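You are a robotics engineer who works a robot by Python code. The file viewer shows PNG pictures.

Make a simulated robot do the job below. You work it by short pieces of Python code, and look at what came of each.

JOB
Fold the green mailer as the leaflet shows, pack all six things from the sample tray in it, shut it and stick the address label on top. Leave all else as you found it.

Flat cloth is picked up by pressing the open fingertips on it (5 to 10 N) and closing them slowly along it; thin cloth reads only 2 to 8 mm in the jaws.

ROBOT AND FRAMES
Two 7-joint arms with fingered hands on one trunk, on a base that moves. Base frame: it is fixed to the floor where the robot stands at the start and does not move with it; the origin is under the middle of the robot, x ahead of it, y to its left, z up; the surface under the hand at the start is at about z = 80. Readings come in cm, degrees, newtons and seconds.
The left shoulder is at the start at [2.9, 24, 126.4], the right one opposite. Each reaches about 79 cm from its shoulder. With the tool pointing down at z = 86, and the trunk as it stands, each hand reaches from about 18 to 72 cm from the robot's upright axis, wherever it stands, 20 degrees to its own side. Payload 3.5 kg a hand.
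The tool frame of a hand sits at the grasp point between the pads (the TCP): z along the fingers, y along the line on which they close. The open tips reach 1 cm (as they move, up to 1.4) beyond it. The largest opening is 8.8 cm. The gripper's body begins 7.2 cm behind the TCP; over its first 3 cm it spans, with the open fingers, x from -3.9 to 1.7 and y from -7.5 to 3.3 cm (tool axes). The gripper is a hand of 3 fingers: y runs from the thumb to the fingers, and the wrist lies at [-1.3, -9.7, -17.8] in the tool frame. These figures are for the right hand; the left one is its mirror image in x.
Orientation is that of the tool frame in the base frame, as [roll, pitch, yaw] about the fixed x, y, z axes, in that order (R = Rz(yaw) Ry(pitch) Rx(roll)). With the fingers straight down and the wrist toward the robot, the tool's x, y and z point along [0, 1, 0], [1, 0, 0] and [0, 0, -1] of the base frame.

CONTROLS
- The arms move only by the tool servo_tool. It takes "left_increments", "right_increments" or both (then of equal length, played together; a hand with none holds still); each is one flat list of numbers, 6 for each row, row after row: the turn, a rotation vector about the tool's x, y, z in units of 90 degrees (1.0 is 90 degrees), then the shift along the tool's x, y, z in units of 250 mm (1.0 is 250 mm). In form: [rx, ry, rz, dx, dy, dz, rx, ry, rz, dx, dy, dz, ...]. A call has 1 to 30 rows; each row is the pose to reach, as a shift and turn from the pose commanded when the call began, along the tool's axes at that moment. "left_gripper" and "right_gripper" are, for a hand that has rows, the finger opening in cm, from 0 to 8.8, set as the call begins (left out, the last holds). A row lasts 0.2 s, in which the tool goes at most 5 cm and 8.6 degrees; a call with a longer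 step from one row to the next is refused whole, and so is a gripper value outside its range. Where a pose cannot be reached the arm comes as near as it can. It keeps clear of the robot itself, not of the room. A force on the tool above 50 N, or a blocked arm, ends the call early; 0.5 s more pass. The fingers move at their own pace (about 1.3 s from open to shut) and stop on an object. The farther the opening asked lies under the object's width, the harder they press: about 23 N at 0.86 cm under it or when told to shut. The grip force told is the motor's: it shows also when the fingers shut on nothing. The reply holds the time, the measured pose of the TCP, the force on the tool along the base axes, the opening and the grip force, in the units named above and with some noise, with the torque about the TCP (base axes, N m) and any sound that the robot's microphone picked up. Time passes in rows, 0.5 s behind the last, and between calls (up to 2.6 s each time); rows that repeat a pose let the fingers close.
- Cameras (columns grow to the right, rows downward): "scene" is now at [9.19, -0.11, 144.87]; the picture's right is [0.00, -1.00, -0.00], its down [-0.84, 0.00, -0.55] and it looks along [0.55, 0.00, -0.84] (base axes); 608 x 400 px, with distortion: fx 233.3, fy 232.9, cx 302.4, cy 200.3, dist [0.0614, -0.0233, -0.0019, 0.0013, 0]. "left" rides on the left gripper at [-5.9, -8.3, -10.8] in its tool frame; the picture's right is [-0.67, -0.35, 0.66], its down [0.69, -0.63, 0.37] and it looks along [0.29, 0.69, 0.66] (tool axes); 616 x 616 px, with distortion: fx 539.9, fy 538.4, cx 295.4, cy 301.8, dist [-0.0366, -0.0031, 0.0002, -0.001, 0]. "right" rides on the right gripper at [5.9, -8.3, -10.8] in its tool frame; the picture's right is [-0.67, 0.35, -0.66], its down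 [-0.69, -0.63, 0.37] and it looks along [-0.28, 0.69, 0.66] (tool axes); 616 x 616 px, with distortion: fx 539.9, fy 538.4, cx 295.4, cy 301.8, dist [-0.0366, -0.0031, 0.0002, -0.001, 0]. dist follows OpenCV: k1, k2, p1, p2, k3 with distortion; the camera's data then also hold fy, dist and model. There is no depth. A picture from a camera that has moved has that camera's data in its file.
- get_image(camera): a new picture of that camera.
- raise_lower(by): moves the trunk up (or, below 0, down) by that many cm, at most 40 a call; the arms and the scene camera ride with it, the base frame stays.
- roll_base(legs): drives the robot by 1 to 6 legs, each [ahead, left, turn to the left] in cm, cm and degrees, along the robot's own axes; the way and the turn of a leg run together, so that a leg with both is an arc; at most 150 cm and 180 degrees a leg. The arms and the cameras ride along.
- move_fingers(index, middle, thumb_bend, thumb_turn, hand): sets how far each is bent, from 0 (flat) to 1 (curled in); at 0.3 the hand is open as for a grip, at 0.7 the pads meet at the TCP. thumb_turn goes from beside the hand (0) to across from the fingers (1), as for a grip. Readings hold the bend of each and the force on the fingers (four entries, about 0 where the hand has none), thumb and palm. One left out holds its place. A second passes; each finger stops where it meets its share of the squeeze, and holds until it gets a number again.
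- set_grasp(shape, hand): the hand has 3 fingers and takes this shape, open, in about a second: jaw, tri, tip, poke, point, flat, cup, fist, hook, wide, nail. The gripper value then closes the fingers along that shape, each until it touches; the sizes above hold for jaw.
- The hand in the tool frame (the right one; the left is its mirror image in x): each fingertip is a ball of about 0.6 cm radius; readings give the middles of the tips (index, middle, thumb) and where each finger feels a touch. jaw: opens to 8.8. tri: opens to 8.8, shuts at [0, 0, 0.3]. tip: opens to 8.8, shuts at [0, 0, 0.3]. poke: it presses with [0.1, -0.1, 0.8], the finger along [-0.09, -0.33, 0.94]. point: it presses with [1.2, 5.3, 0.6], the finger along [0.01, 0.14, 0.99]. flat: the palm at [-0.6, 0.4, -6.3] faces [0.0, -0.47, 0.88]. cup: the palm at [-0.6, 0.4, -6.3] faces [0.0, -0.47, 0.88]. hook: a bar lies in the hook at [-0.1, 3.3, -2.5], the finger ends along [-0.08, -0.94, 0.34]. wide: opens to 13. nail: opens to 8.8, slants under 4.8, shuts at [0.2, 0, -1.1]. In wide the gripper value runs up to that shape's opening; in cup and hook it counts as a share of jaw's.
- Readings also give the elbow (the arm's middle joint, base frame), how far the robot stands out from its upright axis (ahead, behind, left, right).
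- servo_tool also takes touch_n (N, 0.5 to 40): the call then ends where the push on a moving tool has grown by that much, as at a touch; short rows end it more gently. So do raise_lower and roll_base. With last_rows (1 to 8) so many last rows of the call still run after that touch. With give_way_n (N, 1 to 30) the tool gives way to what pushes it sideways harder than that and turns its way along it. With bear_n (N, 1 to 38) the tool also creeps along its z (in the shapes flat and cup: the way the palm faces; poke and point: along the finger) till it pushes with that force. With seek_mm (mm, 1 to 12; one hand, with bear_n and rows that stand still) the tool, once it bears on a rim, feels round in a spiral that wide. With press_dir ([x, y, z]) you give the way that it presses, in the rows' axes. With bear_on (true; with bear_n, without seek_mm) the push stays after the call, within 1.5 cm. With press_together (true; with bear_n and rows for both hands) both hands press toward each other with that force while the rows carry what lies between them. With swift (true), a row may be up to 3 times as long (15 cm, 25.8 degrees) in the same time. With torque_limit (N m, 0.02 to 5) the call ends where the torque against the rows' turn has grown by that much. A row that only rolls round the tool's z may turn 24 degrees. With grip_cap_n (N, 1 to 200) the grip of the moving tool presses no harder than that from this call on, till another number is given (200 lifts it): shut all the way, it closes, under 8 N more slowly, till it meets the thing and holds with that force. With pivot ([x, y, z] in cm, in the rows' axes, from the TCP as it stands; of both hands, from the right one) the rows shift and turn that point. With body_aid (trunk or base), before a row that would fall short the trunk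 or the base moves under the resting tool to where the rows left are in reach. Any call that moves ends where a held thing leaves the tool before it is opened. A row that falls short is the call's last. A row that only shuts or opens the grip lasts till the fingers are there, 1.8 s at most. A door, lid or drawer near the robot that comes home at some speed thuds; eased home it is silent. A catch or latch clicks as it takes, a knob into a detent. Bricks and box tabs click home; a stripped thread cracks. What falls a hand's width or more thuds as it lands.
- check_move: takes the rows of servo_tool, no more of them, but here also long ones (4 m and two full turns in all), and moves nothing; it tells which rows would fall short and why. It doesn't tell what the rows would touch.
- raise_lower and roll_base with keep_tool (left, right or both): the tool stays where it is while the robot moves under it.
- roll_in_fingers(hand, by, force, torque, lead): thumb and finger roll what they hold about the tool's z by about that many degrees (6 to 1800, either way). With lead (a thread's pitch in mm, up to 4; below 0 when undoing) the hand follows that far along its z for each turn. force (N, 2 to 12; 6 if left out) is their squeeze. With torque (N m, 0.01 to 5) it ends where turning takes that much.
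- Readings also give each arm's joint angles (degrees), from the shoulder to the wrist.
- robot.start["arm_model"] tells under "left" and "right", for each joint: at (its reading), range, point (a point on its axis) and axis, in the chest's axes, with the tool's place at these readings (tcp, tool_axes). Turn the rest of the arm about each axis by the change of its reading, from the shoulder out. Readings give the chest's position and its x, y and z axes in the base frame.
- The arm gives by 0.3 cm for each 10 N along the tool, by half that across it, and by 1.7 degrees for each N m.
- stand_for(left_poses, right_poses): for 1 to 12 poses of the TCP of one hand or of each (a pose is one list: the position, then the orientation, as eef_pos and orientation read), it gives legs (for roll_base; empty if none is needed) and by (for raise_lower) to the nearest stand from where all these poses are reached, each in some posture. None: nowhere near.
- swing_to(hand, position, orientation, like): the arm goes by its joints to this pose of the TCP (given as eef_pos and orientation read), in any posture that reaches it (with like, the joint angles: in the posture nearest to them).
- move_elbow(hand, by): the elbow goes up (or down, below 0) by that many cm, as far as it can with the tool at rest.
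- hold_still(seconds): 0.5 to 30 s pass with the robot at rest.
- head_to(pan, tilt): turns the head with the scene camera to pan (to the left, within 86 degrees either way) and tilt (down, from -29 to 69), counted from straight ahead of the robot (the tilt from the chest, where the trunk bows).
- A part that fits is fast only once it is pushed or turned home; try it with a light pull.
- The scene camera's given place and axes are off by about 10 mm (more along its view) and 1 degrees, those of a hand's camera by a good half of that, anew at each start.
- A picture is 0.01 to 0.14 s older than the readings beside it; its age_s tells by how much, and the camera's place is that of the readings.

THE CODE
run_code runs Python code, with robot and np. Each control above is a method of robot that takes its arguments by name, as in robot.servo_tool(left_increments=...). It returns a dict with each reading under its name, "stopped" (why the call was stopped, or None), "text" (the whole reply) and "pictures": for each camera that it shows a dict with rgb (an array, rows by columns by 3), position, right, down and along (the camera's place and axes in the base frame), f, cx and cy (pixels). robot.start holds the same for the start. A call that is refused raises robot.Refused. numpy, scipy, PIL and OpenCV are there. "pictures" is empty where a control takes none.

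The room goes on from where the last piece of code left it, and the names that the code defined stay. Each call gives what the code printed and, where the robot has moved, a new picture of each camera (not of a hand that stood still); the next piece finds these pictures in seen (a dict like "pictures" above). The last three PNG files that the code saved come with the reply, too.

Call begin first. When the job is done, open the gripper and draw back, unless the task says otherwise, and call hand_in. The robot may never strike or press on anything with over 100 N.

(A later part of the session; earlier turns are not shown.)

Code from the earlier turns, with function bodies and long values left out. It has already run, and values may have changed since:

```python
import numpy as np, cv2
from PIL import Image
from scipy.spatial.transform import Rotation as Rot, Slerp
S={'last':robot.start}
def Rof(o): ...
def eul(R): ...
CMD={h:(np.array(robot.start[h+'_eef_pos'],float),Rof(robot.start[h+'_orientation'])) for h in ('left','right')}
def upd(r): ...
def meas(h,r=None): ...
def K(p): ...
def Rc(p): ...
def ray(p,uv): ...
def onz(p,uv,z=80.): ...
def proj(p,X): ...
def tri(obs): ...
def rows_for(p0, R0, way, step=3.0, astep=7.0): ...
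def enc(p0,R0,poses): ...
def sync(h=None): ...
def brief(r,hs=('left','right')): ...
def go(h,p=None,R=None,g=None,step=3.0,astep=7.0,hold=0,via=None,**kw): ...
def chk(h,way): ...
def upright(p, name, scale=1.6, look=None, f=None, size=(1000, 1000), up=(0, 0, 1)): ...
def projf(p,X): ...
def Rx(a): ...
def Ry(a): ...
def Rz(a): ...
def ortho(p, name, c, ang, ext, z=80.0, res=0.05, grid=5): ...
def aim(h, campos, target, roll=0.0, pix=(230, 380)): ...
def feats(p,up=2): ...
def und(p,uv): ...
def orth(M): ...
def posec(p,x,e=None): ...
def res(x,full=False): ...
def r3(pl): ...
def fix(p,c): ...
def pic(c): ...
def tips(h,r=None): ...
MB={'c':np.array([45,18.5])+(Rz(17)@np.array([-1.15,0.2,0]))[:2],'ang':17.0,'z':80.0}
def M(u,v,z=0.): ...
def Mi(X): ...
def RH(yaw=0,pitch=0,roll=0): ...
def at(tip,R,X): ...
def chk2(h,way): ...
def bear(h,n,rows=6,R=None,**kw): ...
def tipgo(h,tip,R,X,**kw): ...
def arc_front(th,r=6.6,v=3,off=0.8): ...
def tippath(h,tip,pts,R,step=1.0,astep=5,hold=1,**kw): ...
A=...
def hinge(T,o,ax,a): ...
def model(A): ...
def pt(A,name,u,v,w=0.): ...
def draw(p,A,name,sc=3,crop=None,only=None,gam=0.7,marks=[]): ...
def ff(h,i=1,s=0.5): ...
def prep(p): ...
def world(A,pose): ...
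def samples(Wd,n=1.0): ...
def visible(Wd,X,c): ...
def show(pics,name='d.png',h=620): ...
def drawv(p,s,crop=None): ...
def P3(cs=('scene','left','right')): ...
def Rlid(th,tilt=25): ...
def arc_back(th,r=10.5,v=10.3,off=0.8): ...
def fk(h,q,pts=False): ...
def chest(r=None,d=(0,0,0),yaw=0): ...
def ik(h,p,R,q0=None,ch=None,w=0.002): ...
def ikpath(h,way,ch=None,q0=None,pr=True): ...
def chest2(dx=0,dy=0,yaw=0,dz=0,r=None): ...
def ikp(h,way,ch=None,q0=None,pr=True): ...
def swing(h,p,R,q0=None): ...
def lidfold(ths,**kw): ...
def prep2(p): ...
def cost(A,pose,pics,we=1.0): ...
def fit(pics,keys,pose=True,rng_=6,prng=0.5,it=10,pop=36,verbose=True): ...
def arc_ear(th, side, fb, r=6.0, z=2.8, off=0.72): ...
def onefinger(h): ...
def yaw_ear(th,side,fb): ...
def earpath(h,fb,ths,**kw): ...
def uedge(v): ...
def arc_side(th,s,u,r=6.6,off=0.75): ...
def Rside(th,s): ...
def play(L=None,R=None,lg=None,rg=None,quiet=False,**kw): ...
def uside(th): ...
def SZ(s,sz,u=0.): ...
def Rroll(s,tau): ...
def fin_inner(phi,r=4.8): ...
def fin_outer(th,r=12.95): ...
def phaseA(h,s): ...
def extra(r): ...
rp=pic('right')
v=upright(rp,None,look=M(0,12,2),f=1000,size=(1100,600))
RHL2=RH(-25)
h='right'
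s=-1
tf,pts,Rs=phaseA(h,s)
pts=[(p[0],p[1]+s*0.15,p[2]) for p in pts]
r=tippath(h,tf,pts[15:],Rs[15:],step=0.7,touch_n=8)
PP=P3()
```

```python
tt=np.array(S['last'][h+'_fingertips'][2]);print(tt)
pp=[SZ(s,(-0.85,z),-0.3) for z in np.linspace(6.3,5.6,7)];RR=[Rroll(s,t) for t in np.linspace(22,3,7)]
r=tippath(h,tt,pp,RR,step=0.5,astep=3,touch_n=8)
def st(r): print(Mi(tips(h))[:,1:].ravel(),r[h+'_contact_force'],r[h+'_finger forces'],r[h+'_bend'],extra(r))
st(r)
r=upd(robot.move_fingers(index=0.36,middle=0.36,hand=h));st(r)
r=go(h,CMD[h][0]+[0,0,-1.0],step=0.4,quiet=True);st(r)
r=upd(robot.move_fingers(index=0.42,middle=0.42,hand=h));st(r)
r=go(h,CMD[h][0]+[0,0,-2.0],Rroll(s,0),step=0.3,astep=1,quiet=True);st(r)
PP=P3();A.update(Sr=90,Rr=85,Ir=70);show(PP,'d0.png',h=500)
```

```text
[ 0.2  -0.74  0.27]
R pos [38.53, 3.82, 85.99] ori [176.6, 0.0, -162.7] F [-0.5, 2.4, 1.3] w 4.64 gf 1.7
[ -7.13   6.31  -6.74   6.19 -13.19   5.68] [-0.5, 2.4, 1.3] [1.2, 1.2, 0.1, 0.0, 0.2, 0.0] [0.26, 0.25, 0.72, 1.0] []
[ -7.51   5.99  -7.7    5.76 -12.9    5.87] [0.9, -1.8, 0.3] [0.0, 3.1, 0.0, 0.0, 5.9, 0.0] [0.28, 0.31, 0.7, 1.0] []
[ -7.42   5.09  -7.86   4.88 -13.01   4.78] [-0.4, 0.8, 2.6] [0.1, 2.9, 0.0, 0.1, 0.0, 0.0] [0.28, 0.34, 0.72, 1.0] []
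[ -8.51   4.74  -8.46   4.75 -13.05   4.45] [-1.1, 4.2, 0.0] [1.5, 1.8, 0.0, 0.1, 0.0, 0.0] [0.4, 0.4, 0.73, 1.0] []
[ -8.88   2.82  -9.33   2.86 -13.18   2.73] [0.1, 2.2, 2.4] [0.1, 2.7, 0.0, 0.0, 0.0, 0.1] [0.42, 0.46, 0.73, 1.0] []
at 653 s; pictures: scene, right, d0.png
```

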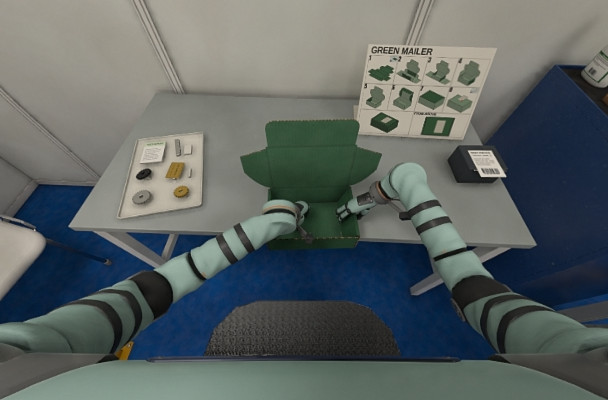

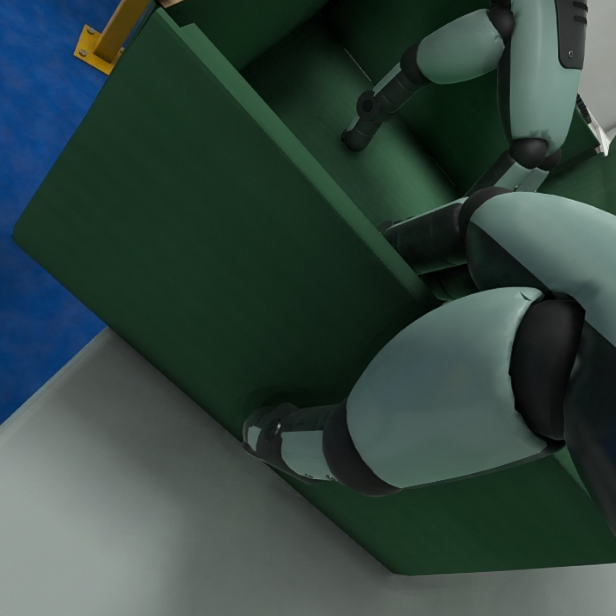

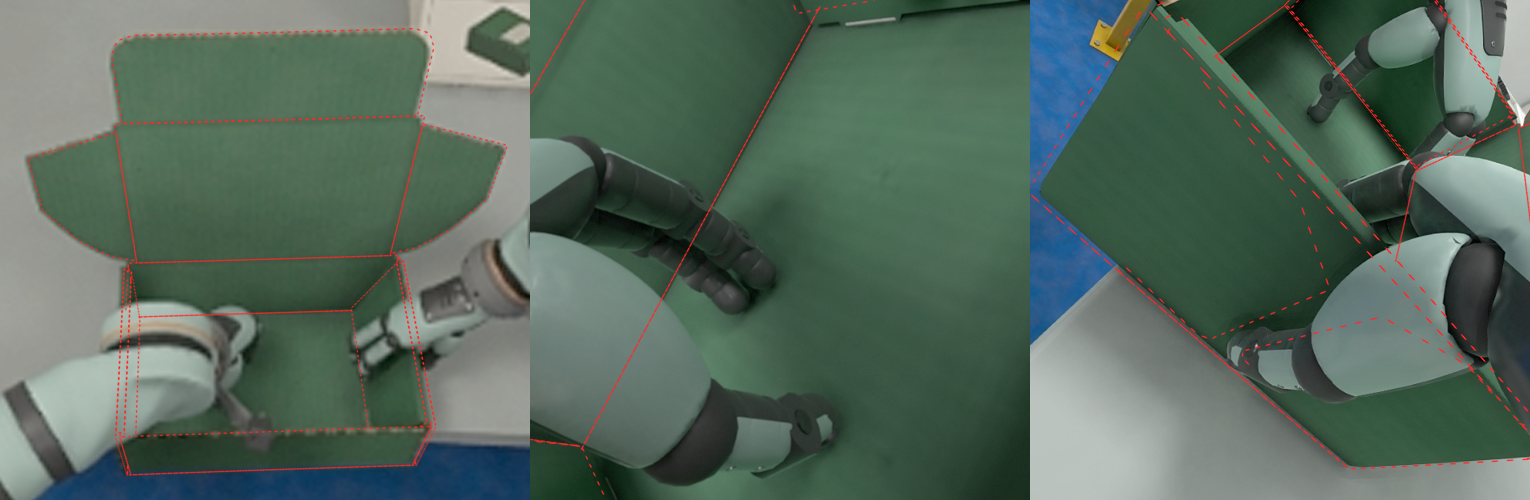

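```python
r=go(h,CMD[h][0]+[0,0,-0.6],step=0.3,quiet=True);st(r)
ev=Rz(MB['ang'])@np.array([0,s*1.,0])
def gap(r): T=np.array(r[h+'_fingertips']);return T[:2,1].mean()-T[2,1]
for k in range(14):
    r=upd(robot.move_fingers(index=0.8,middle=0.8,hand=h));st(r);print(round(gap(r),2))
    if 'click' in r['text'] or gap(r)<1.8: break
    f=np.array(r[h+'_contact_force'])@ev
    if f>-2.0:
        r=go(h,CMD[h][0]+ev*0.2,hold=1,quiet=True)
        if 'click' in r['text']: break
```

```text
[ -8.87   2.26  -9.17   2.28 -13.17   2.16] [-1.8, 2.8, 2.6] [0.0, 3.7, 0.0, 0.0, 0.0, 0.0] [0.42, 0.45, 0.73, 1.0] []
[ -9.51   2.09  -9.49   2.26 -13.13   2.29] [-0.2, 6.0, 4.5] [8.4, 3.7, 0.1, 0.1, 5.0, 0.0] [0.5, 0.5, 0.68, 1.0] []
3.62
[ -9.64   2.05  -9.72   2.17 -13.14   2.36] [-3.0, 5.2, 5.8] [7.3, 8.0, 0.0, 0.0, 8.6, 0.0] [0.5, 0.5, 0.73, 1.0] []
3.46
[ -9.81   2.16  -9.72   2.22 -13.3    2.28] [-3.1, 5.1, 6.4] [6.1, 8.2, 0.1, 0.1, 7.1, 0.0] [0.51, 0.51, 0.69, 1.0] []
3.54
[ -9.74   2.2   -9.83   2.22 -13.29   2.38] [-2.6, 4.5, 7.0] [8.5, 9.3, 0.1, 0.1, 11.5, 0.0] [0.5, 0.51, 0.7, 1.0] []
3.5
[ -9.82   2.13  -9.88   2.18 -13.34   2.28] [-1.2, 5.3, 7.4] [7.2, 9.6, 0.1, 0.0, 10.8, 0.1] [0.52, 0.51, 0.7, 1.0] []
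3.49
[ -9.98   2.24 -10.04   2.1  -13.54   2.25] [-3.1, 5.8, 6.3] [6.0, 7.6, 0.0, 0.1, 7.1, 0.0] [0.53, 0.53, 0.69, 1.0] []
3.53
[-10.26   2.09 -10.11   1.95 -13.41   2.14] [-0.3, 2.5, 6.9] [8.3, 9.2, 0.0, 0.1, 14.9, 0.0] [0.53, 0.53, 0.72, 1.0] []
3.22
[-10.39   2.12 -10.34   1.99 -13.56   2.15] [-1.7, 3.7, 7.2] [6.5, 8.0, 0.0, 0.0, 8.5, 0.0] [0.55, 0.55, 0.69, 1.0] []
3.19
[-10.28   2.13 -10.34   2.09 -13.37   2.25] [-0.1, 3.8, 8.5] [7.7, 9.6, 0.1, 0.1, 13.3, 0.0] [0.54, 0.54, 0.71, 1.0] []
3.06
[-10.43   2.1  -10.31   2.   -13.43   2.25] [-0.7, 5.9, 5.9] [8.0, 9.1, 0.0, 0.1, 10.3, 0.0] [0.55, 0.56, 0.66, 1.0] []
3.06
[-10.4    1.96 -10.38   1.94 -13.47   2.25] [-0.7, 4.7, 5.9] [7.6, 9.6, 0.0, 0.0, 11.5, 0.1] [0.56, 0.56, 0.67, 1.0] []
3.08
[-10.39   1.99 -10.35   1.92 -13.46   2.27] [-0.2, 4.9, 6.5] [7.2, 9.7, 0.0, 0.0, 11.4, 0.1] [0.56, 0.56, 0.67, 1.0] []
3.08
[-10.39   2.   -10.46   1.91 -13.46   2.28] [-0.6, 3.7, 6.6] [7.7, 9.4, 0.0, 0.0, 11.1, 0.0] [0.56, 0.56, 0.67, 1.0] []
3.04
[-10.52   2.05 -10.5    1.91 -13.29   2.2 ] [0.6, 4.3, 5.2] [6.5, 7.9, 0.0, 0.0, 10.5, 0.1] [0.57, 0.57, 0.67, 1.0] []
2.78
at 671 s; pictures: scene, right
```

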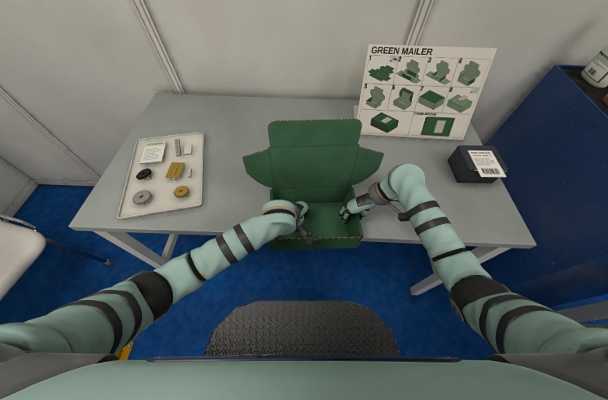

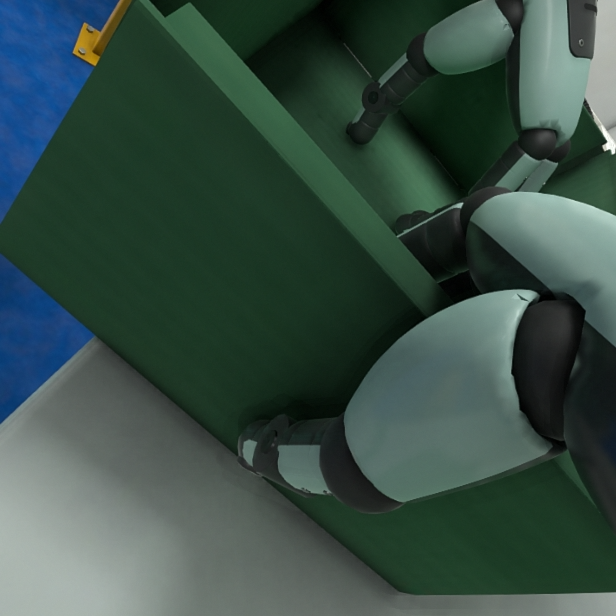

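```python
r=go(h,CMD[h][0]+[0,0,0.25],hold=1,quiet=True);st(r)
for k in range(14):
    r=upd(robot.move_fingers(index=0.8,middle=0.8,hand=h));print(round(gap(r),2),r[h+'_contact_force'],r[h+'_finger forces'],extra(r))
    if 'click' in r['text'] or gap(r)<1.8: break
    F=np.array(r[h+'_contact_force']);d=np.zeros(3)
    if F@ev>-2.0: d+=ev*0.2
    if F[2]>1.5: d[2]+=0.1
    if d.any():
        r=go(h,CMD[h][0]+d,hold=1,quiet=True)
        if 'click' in r['text']: break
st(r)
```

```text
[-10.67   2.15 -10.65   2.   -13.44   2.31] [2.0, 1.7, -0.4] [5.1, 6.3, 0.0, 0.0, 10.0, 0.0] [0.57, 0.57, 0.68, 1.0] []
2.76 [1.0, 2.8, 1.8] [5.4, 7.7, 0.1, 0.0, 10.4, 0.0] []
2.68 [0.3, 3.3, -1.4] [6.4, 7.3, 0.0, 0.0, 9.6, 0.1] []
2.64 [-0.3, 3.9, -1.1] [5.4, 7.1, 0.1, 0.0, 9.2, 0.0] []
2.52 [0.3, 3.4, -2.1] [5.8, 6.6, 0.1, 0.1, 9.3, 0.0] []
2.09 [-0.3, 1.8, -5.7] [5.0, 5.2, 0.0, 0.0, 9.3, 0.0] []
1.7 [-0.6, 2.1, -4.5] [6.4, 6.1, 0.0, 0.1, 9.6, 0.0] []
[-11.83   2.15 -11.87   2.06 -13.55   2.34] [-0.6, 2.1, -4.5] [6.4, 6.1, 0.0, 0.1, 9.6, 0.0] [0.68, 0.67, 0.68, 1.0] []
at 679 s; pictures: scene, right
```

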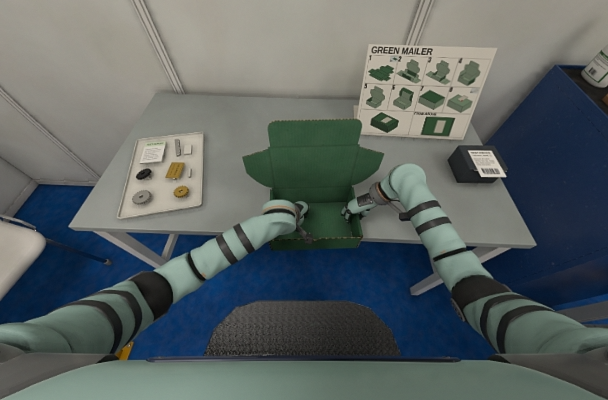

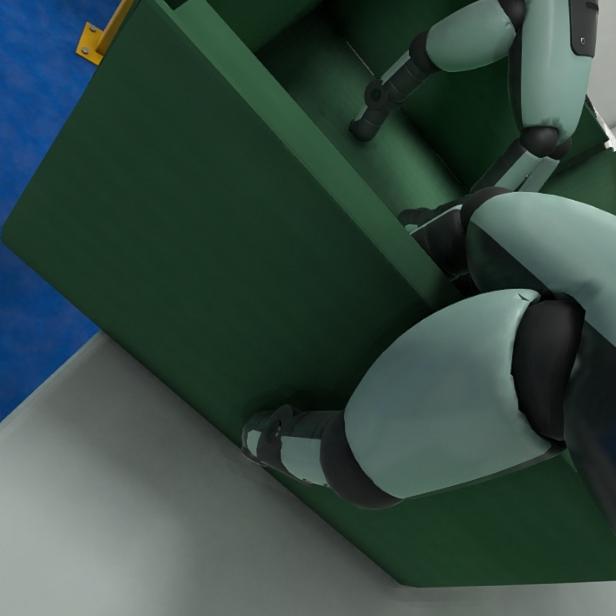

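```python
upd(robot.hold_still(seconds=3));print(extra(S['last']))
for b in (0.62,0.55,0.42,0.3):
    r=upd(robot.move_fingers(index=b,middle=b,hand=h));st(r)
r=upd(robot.move_fingers(thumb_bend=0.55,hand=h));print(r[h+'_finger forces'],extra(r))
sync()
r=go('left',CMD['left'][0]+[0,0,3],quiet=True);print(extra(r))
r=go('left',M(0,1,9),RH(-75,0),step=2);print(extra(r))
lp=pic('left');v=upright(lp,None,look=M(0,-12,2),f=1000,size=(1100,600))
Image.fromarray(np.clip((v['rgb']/255.)**0.55*255,0,255).astype(np.uint8)).save('d0.png')
```

```text
[]
[-11.21   2.41 -11.21   2.41 -13.66   2.45] [-0.6, -0.2, 0.1] [0.0, 0.0, 0.1, 0.0, 0.5, 0.0] [0.62, 0.62, 0.69, 1.0] ['heard: click, click']
[-10.54   2.43 -10.45   2.44 -13.59   2.45] [0.4, -0.3, 0.8] [0.1, 0.0, 0.0, 0.0, 0.5, 0.1] [0.55, 0.55, 0.69, 1.0] []
[ -9.18   2.52  -9.16   2.35 -13.59   2.45] [-0.3, -0.5, 0.0] [0.0, 0.0, 0.0, 0.0, 0.5, 0.0] [0.43, 0.42, 0.69, 1.0] []
[ -7.71   2.54  -7.73   2.42 -13.59   2.45] [0.0, -1.4, -0.2] [0.1, 0.0, 0.0, 0.0, 0.5, 0.0] [0.3, 0.3, 0.7, 1.0] []
[0.0, 0.0, 0.0, 0.0, 0.0, 0.0] []
[]
L pos [34.86, 16.96, 88.32] ori [-179.8, -0.2, 32.5] F [-0.1, -0.5, 1.3] w 4.01 gf 0.1
[]
at 690 s; pictures: scene, right, left, d0.png
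```

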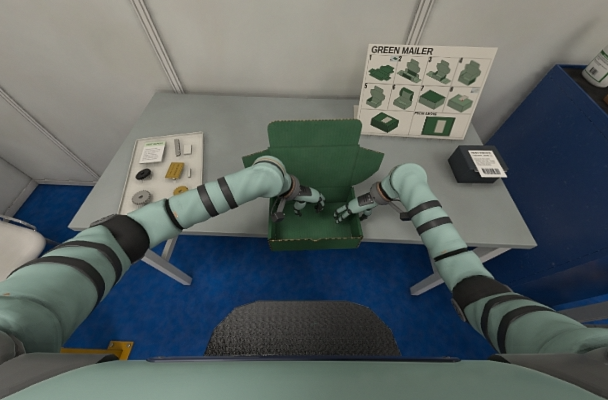

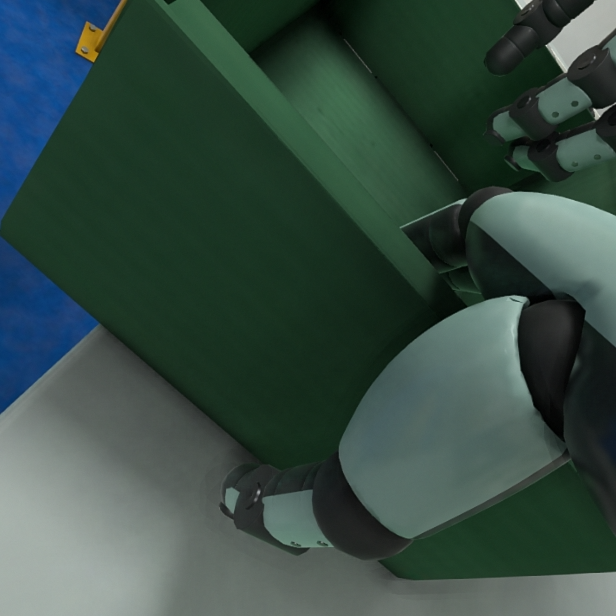

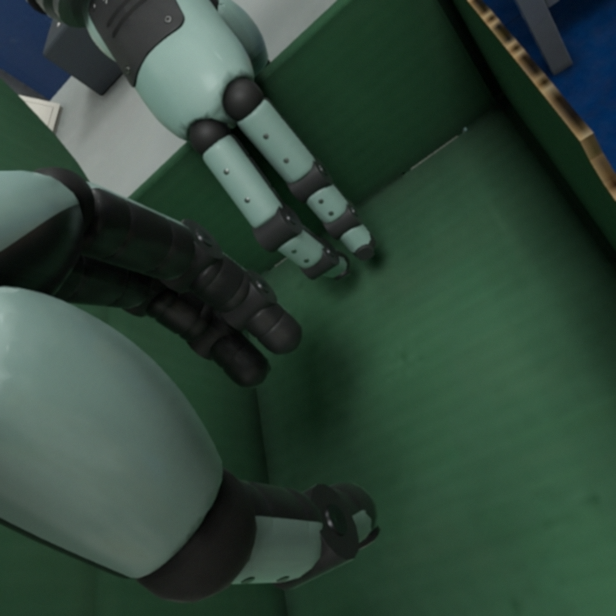

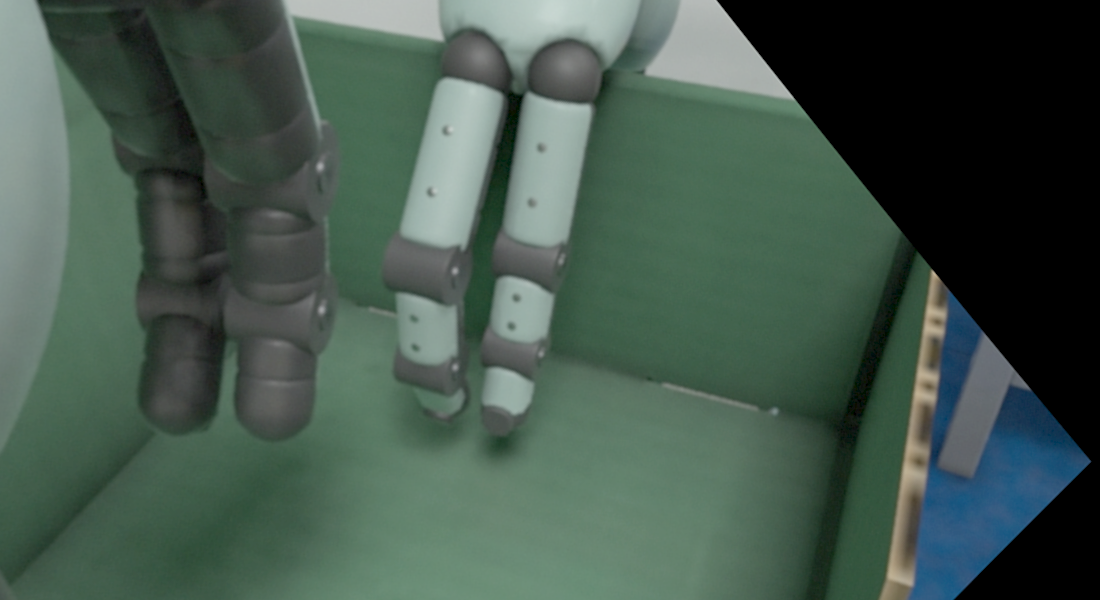

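```python
r=go('left',M(0,2,13),RH(-75,0),quiet=True)
r=go('right',CMD['right'][0]+[0,0,11],step=2,quiet=True)
upd(robot.set_grasp(shape='jaw',hand='right'))
r=go('left',M(0,12.3,13),RH(-88,0),g=5,quiet=True)
r=go('right',g=5,hold=3,quiet=True)
A.update(Sr=90,Rr=90,Ir=90,eBr=90,eFr=90)
PP=P3();fit(PP,['B','F','L'],it=8);show(PP,'d0.png',h=450)
def both(pl,Rl,pr,Rr,step=2,astep=5,hold=1,**kw):
    n=max(len(rows_for(*CMD['left'],[(pl,Rl)],step,astep)),len(rows_for(*CMD['right'],[(pr,Rr)],step,astep)))
    def W(h,q,Q):
        p,R=CMD[h];rv=Rot.from_matrix(R.T@Q).as_rotvec()
        w=[(p+(q-p)*i/n,R@Rot.from_rotvec(rv*i/n).as_matrix()) for i in range(1,n+1)];return w+[w[-1]]*hold
    return play(L=W('left',pl,Rl),R=W('right',pr,Rr),**kw)
r=both(M(0,12.4,13),RH(-90),M(0,-12.4,13),RH(90),quiet=True)
r=both(M(0,12.4,6.6),RH(-90),M(0,-12.4,6.6),RH(90),step=1.2,touch_n=4)
r=both(*CMD['left'],*CMD['right'],lg=0,rg=0,hold=10,grip_cap_n=6)
```

```text
pose [35.31 15.28 17.36] {'B': 84.7, 'F': 88.3, 'L': 3.1} -1869.9
L pos [31.66, 27.17, 85.87] ori [180.0, 0.0, 17.7] F [0.5, -0.1, 0.1] w 4.77 gf 0.0
R pos [38.9, 3.38, 86.55] ori [180.0, 0.2, -162.7] F [0.1, 0.6, 0.2] w 4.97 gf 0.0
L pos [31.68, 27.13, 85.86] ori [179.9, 0.1, 17.7] F [0.4, -2.3, 0.2] w 0.69 gf 6.3
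R pos [38.91, 3.42, 86.54] ori [179.9, 0.2, -162.8] F [-1.0, 2.5, -0.7] w 0.73 gf 6.1
at 706 s; pictures: scene, right, left, d0.png
```

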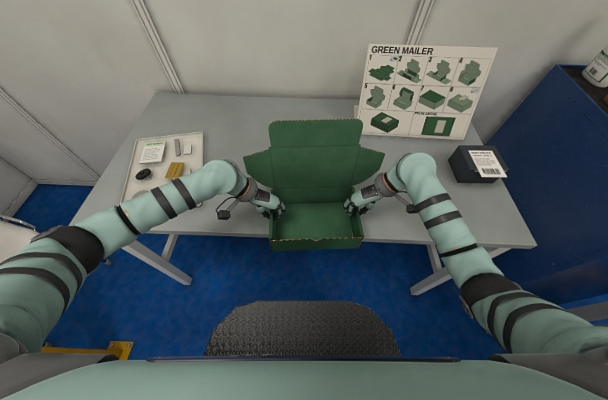

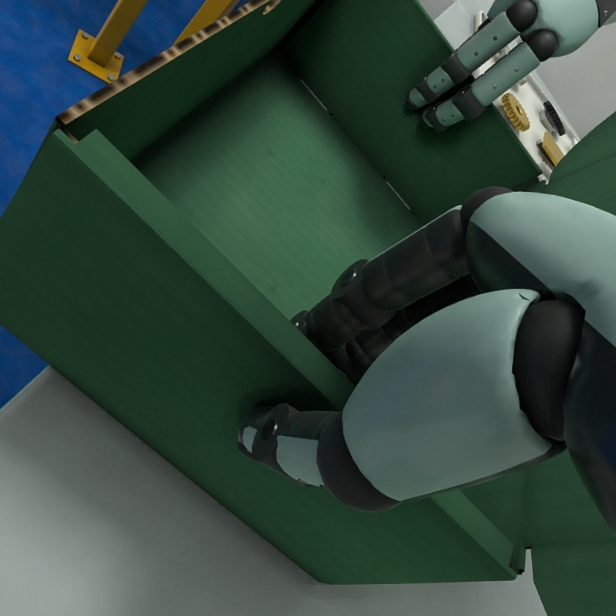

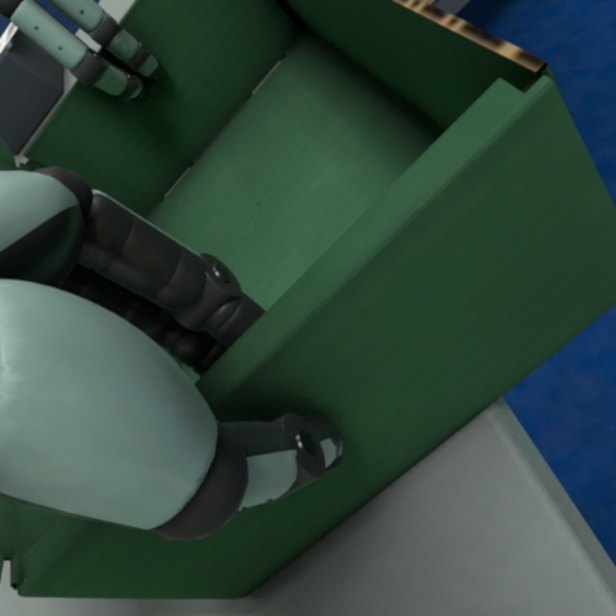

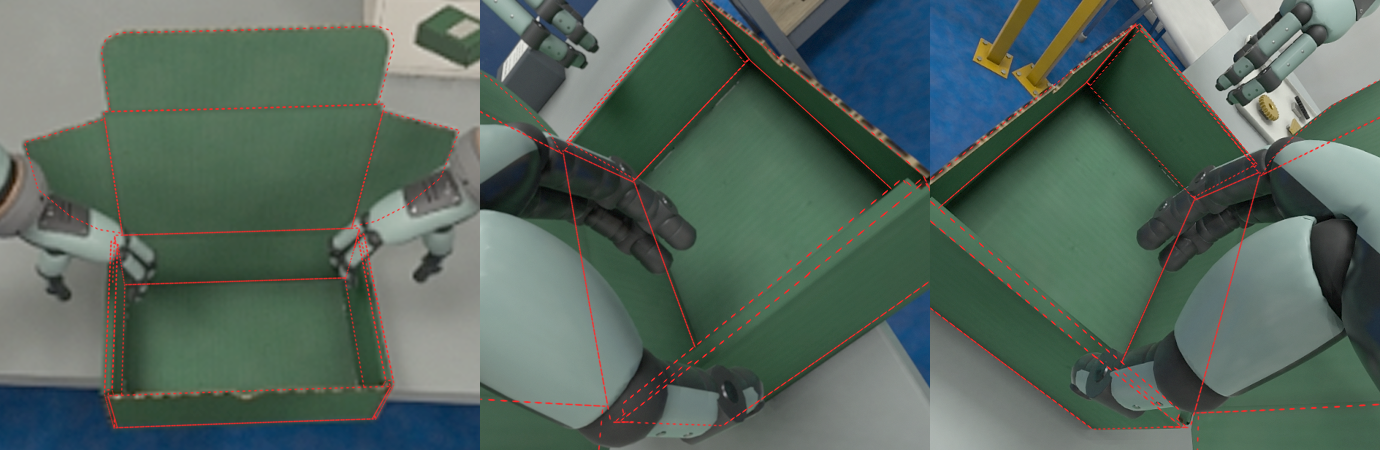

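```python
_play2=play
def play(L=None,R=None,lg=None,rg=None,quiet=False,**kw):
    r=_play2(L,R,lg,rg,quiet,**kw)
    for h,W in (('left',L),('right',R)):
        if W and np.linalg.norm(r[h+'_contact_force'])<2.0 and (np.linalg.norm(meas(h)[0]-CMD[h][0])>0.3 or np.linalg.norm(Rot.from_matrix(meas(h)[1].T@CMD[h][1]).as_rotvec())>0.012): sync(h)
    return r
c0=M(0,0,0);c1=M(7,0.5,0);Rr=Rz(14.5-MB['ang'])
def mvbox(dz): return [x for h in ('left','right') for x in (c1+Rr@(H0[h][0]-c0)+[0,0,dz],Rr@H0[h][1])]
H0=dict(CMD)
r=both(H0['left'][0]+[0,0,.4],H0['left'][1],H0['right'][0]+[0,0,.4],H0['right'][1],quiet=True)
r=both(*mvbox(0.4),step=1,quiet=True)
r=both(*mvbox(0.0),step=0.3,quiet=True)
MB['c']=c1[:2];MB['ang']=14.5
r=both(*CMD['left'],*CMD['right'],lg=5,rg=5,hold=4,grip_cap_n=200);print(extra(r))
r=both(M(-2,12.4,14),RH(-90),M(-2,-12.4,14),RH(90),quiet=True)
r=both(M(-6,30,18),RH(-60),M(-6,-30,18),RH(60),step=3,quiet=True)
PP=P3();fit(PP,['B','F','L'],it=8);show(PP,'d0.png',h=450);print(uedge(-13),uedge(13))
```

```text
L pos [38.78, 30.04, 85.92] ori [179.9, 0.0, 14.8] F [-0.4, -0.1, 0.3] w 4.9 gf 0.0
R pos [44.99, 5.79, 86.38] ori [-179.8, -0.1, -165.4] F [0.0, 0.2, -0.1] w 4.87 gf 0.1
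[]
pose [41.77 17.6  14.79] {'B': 86.2, 'F': 88.6, 'L': 1.2} -2562.2
-11.56880213208344 -11.208216209783703
at 716 s; pictures: scene, right, left, d0.png
```

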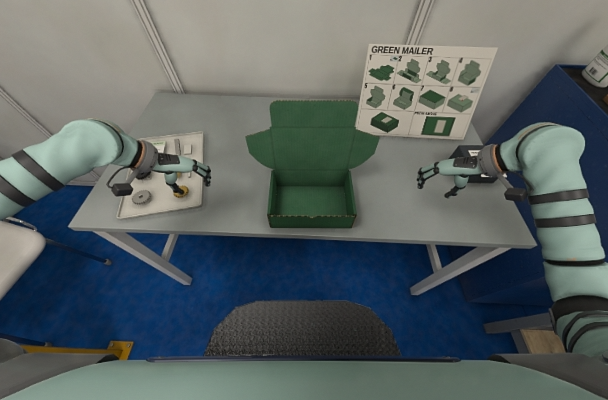

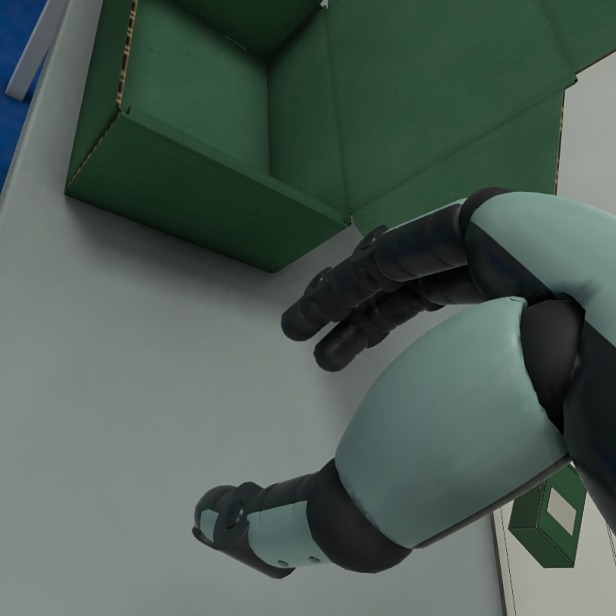

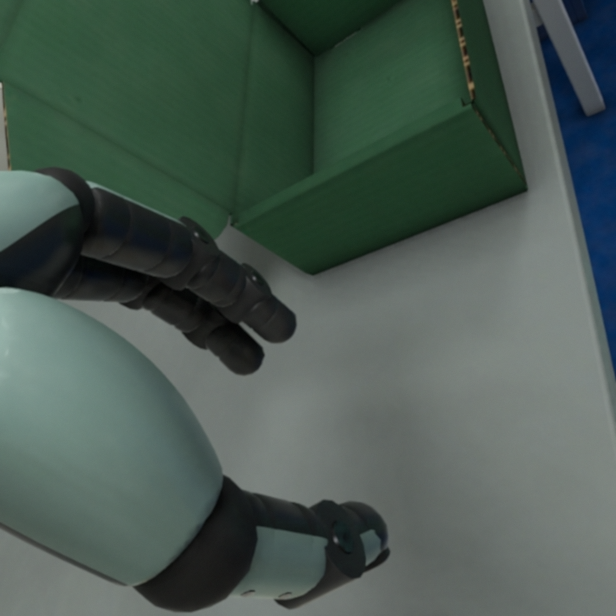

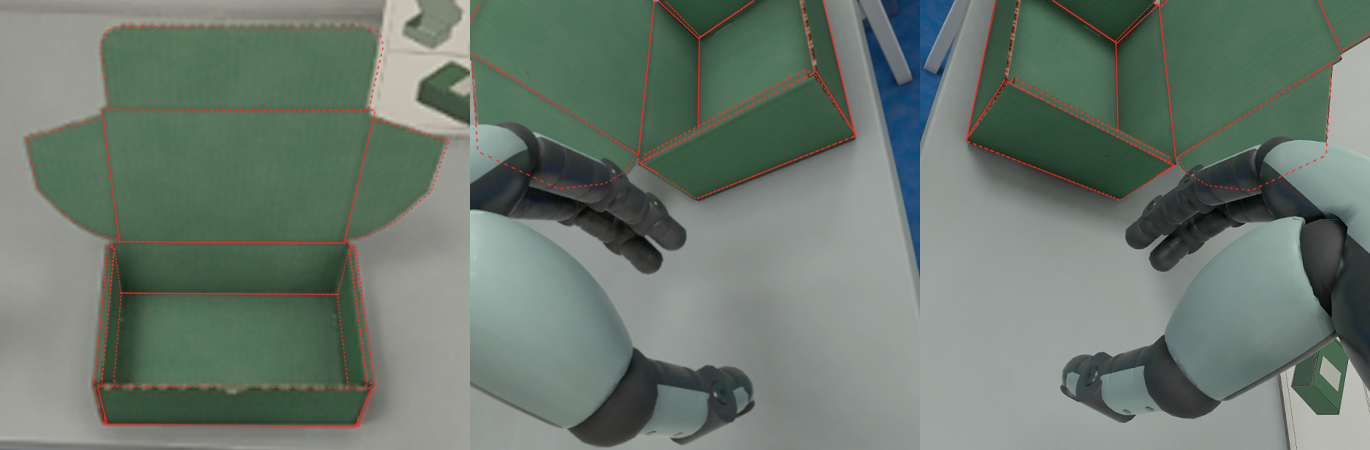

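```python
r=upd(robot.head_to(pan=60,tilt=62));sc=pic('scene')
im=ortho(sc,'o.png',MB['c'],MB['ang'],((-110,40),(-20,150)),z=0,res=0.2,grid=20)
print(r['stands out'],Mi([*r['robot x, y, heading'][:2],80]))
r=upd(robot.head_to(pan=0,tilt=54.5))
Image.fromarray(draw(sc,None,None,sc=1.5)).save('d.png')
```

```text
[47.8, 25.3, 57.8, 50.4] [-49.15   2.68   0.  ]
at 719 s; pictures: scene, o.png, d.png
```

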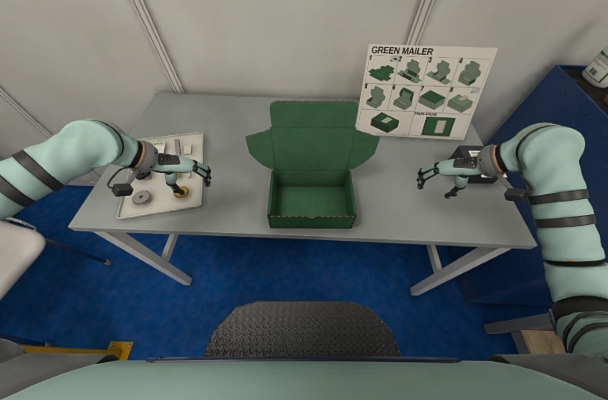

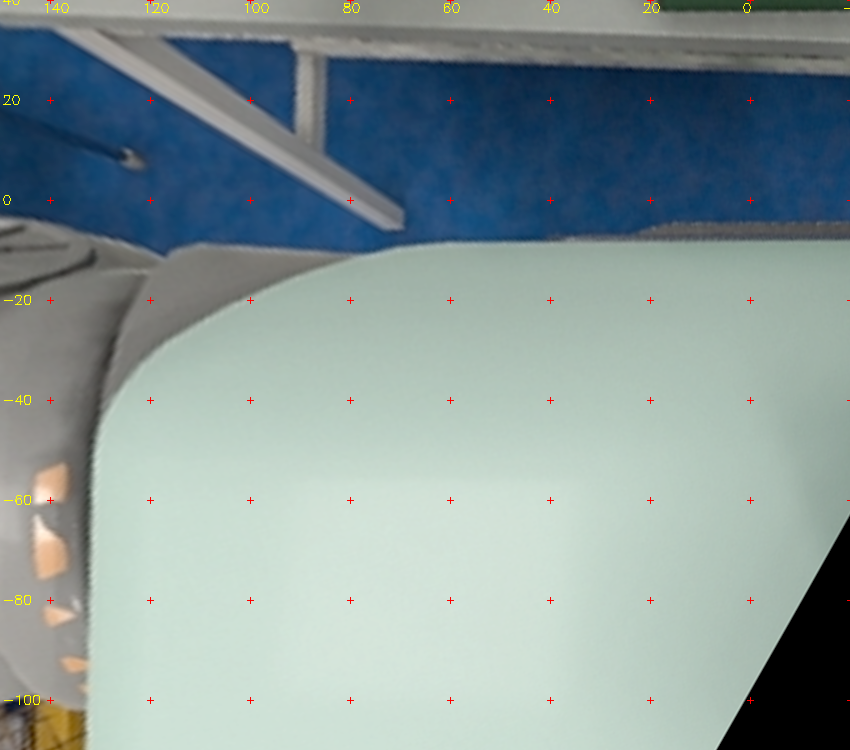

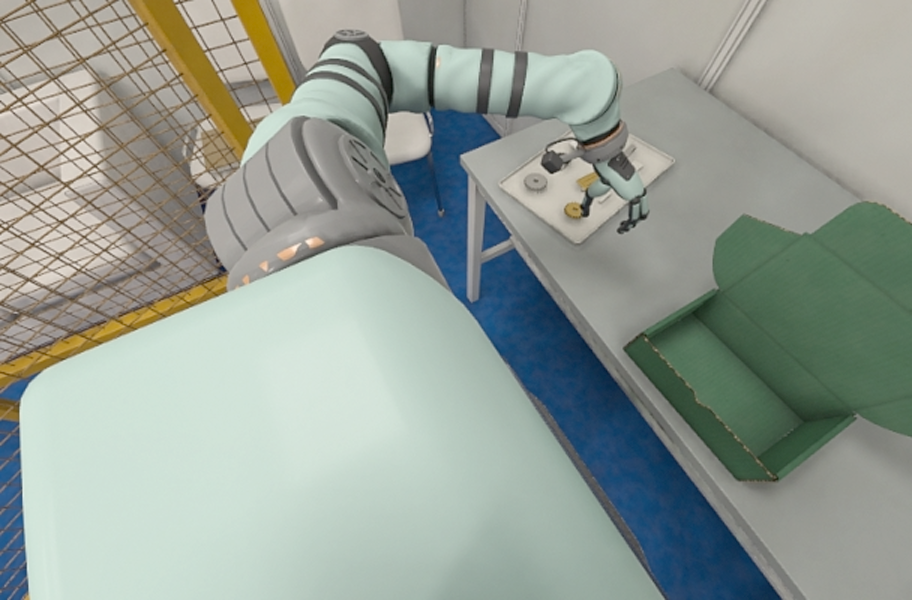

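```python
sf=pic('scene')
print('foot',Mi(onz(sf,(112,352),0)),Mi(onz(sf,(132,343),0)),'tableleg',Mi(onz(sf,(188,283),0)))
for uv in [(245/1.5,150/1.5),(160/1.5,10/1.5),(285/1.5,90/1.5)]:
    d=ray(sc,uv)[0];c=sc['position']
    for vv in (75,85,95):
        dm=Mi(c+d)-Mi(c);t=(vv-Mi(c)[1])/dm[1];print(uv,np.round(Mi(c+d*t)))
print(Mi(S['last']['left_elbow']))
```

```text
foot [-38.84  99.29 -80.  ] [-34.97  90.83 -80.  ] tableleg [ -4.97  70.68 -80.  ]
(163.33333333333334, 100.0) [-52.  75.  20.]
(163.33333333333334, 100.0) [-54.  85.  13.]
(163.33333333333334, 100.0) [-55.  95.   7.]
(106.66666666666667, 6.666666666666667) [-52.  75.  41.]
(106.66666666666667, 6.666666666666667) [-53.  85.  38.]
(106.66666666666667, 6.666666666666667) [-53.  95.  34.]
(190.0, 60.0) [-41.  75.  27.]
(190.0, 60.0) [-41.  85.  22.]
(190.0, 60.0) [-40.  95.  16.]
[-34.27  53.36  38.64]
at 719 s; pictures: none, as the robot has not moved
```

```python
r=go('right',M(-10,-52,16),RH(30),quiet=True)
r=upd(robot.roll_base(legs=[[1,20,-0.7]])); print(r['stopped'],Mi([*r['robot x, y, heading'][:2],80]),r['robot x, y, heading']); sync()
upd(robot.set_grasp(shape='flat',hand='left'))
TV=[]
for cp,tg,ro in [(M(-8,44,36),M(10,53,1),0),(M(2,36,33),M(12,53,1),0),(M(-4,58,34),M(10,52,1),0)]:
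    p,R=aim('left',cp,tg,ro,pix=(360,370))
    t=chk('left',[(p,R)]);print(Mi(p),t[:90])
    if t.startswith('every'):
        r=go('left',p,R,hold=2,quiet=True);TV.append(pic('left'))
ims=[ortho(p,None,MB['c'],MB['ang'],((-10,32),(34,70)),z=81.0,res=0.06,grid=5) for p in TV]
Image.fromarray(np.hstack(ims)).save('o.png')
```

```text
None [-48.51  22.99   0.  ] [-11.0, 27.44, 14.3]
[-1.36 48.96 23.68] every row is in reach
left fingertips at the last pose, as now bent (base frame): [[35.9, 
[ 5.06 44.09 20.94] every row is in reach
left fingertips at the last pose, as now bent (base frame): [[41.6, 
[ 3.03 56.58 21.01] every row is in reach
left fingertips at the last pose, as now bent (base frame): [[36.4,
at 733 s; pictures: scene, right, left, o.png
```

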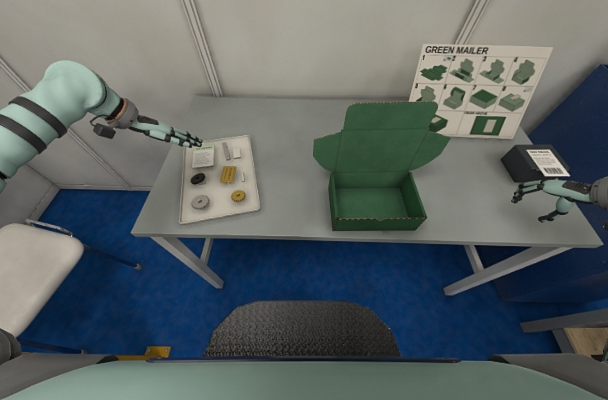

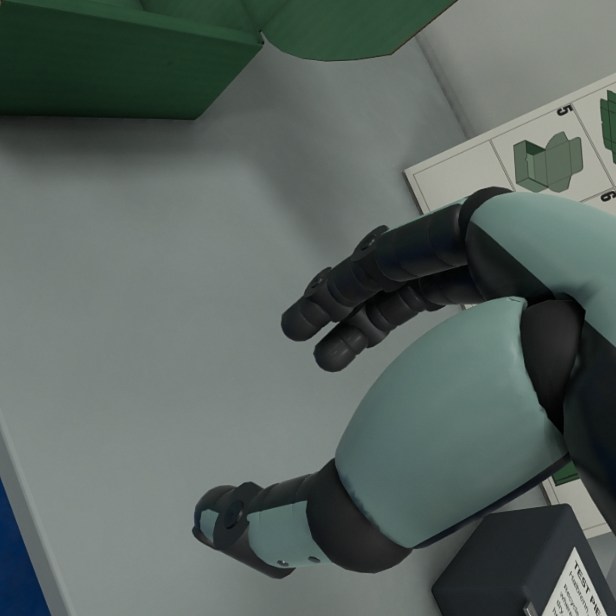

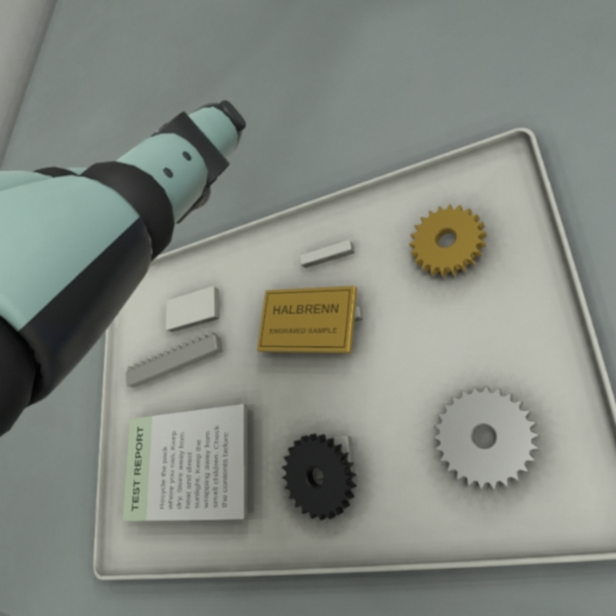

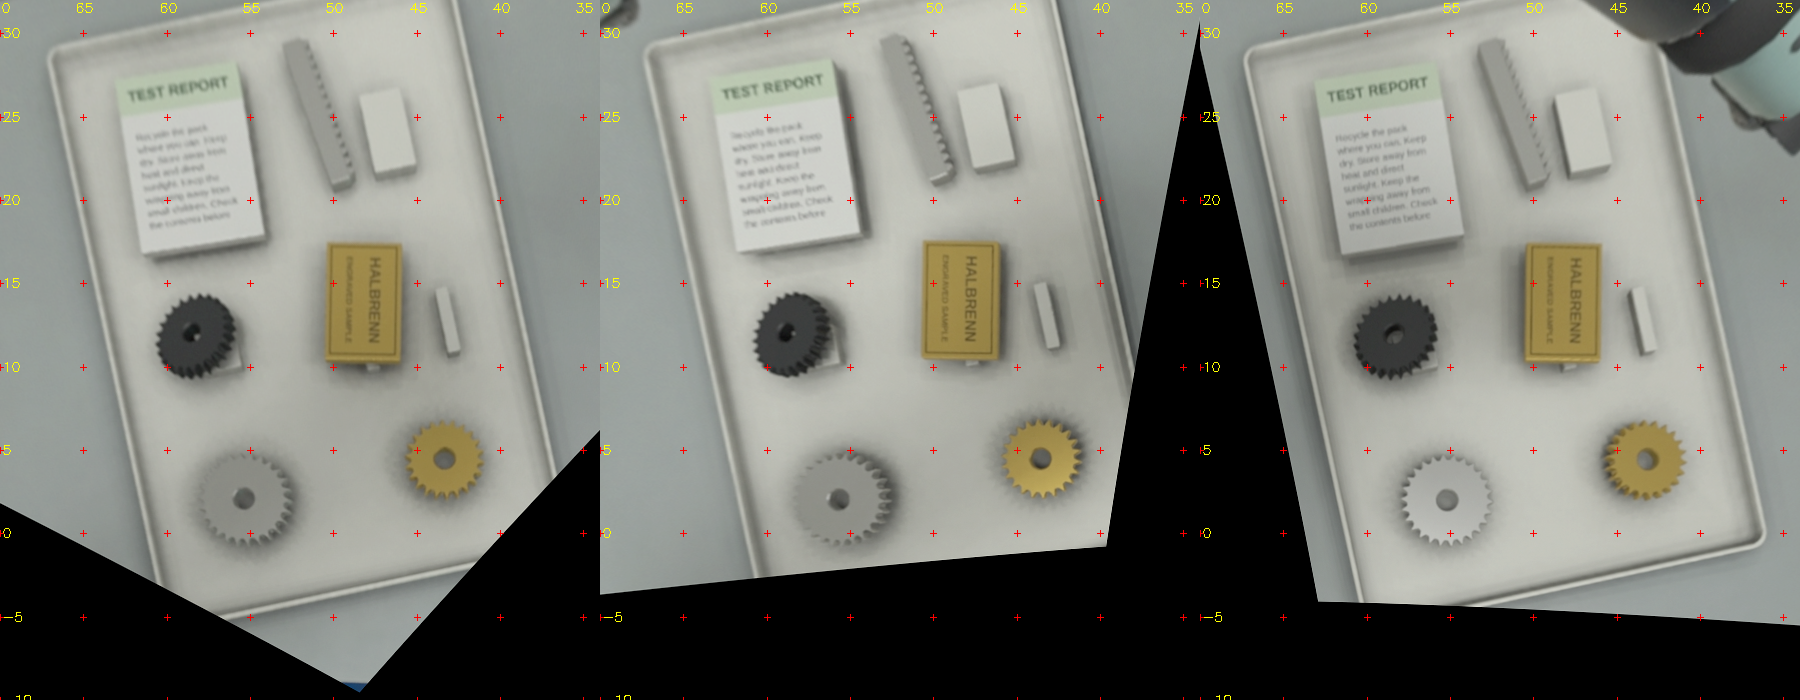

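```python
def triO(pix,res=0.06,a1=32,b1=70,W=600,z=1.0):
    obs=[]
    for i,(x,y) in enumerate(pix):
        if x is None: continue
        X=M(a1-y*res,b1-(x-W*i)*res,z); obs.append((TV[i],proj(TV[i],X)[0]))
    X,e=tri(obs);return Mi(X),np.abs(np.array(e)).max()
for n,pp in dict(yel=[(444,459),(1041,458),(1648,460)],gray=[(243,498),(839,499),(1447,500)],black=[(191,333),(786,332),(1395,334)],
  pl1=[(327,242),(923,241),(1526,244)],pl2=[(402,244),(998,242),(1602,245)],pl3=[(325,360),(922,358),(1525,360)],pl4=[(400,361),(998,359),(1599,361)],
  rp1=[(114,83),(709,81),(1315,80)],rp2=[(237,62),(832,59),(1437,62)],rp3=[(142,254),(737,251),(1341,254)],rp4=[(264,235),(860,233),(1463,235)],
  rk1=[(282,45),(880,39),(1478,46)],rk2=[(333,184),(931,179),(1529,187)],blk=[(374,174),(973,168),(1570,174)],trayc=[(52,52),(648,47),(1247,55)]).items():
    print(n,*triO(pp))
Image.fromarray(np.hstack([draw(TV[1],None,None,sc=1.3,gam=1),draw(TV[0],None,None,sc=1.3,gam=1)])).save('d.png')
```

```text
yel [ 4.36 43.38  1.47] 2.7
gray [ 1.98 55.24  1.58] 1.7
black [11.76 58.32  1.58] 1.8
pl1 [17.36 50.44  1.16] 1.4
pl2 [17.24 45.95  1.23] 1.7
pl3 [10.39 50.53  1.14] 1.4
pl4 [10.38 46.05  1.  ] 1.2
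rp1 [26.74 63.01  1.42] 1.1
rp2 [28.08 55.78  1.28] 1.3
rp3 [16.74 61.52  1.14] 1.4
rp4 [17.86 54.22  1.13] 1.3
rk1 [29.76 53.26  0.65] 1.6
rk2 [21.26 50.16  0.66] 2.3
blk [22.   47.67  0.59] 1.9
trayc [29.32 67.3   0.6 ] 2.0
at 733 s; pictures: d.png
```

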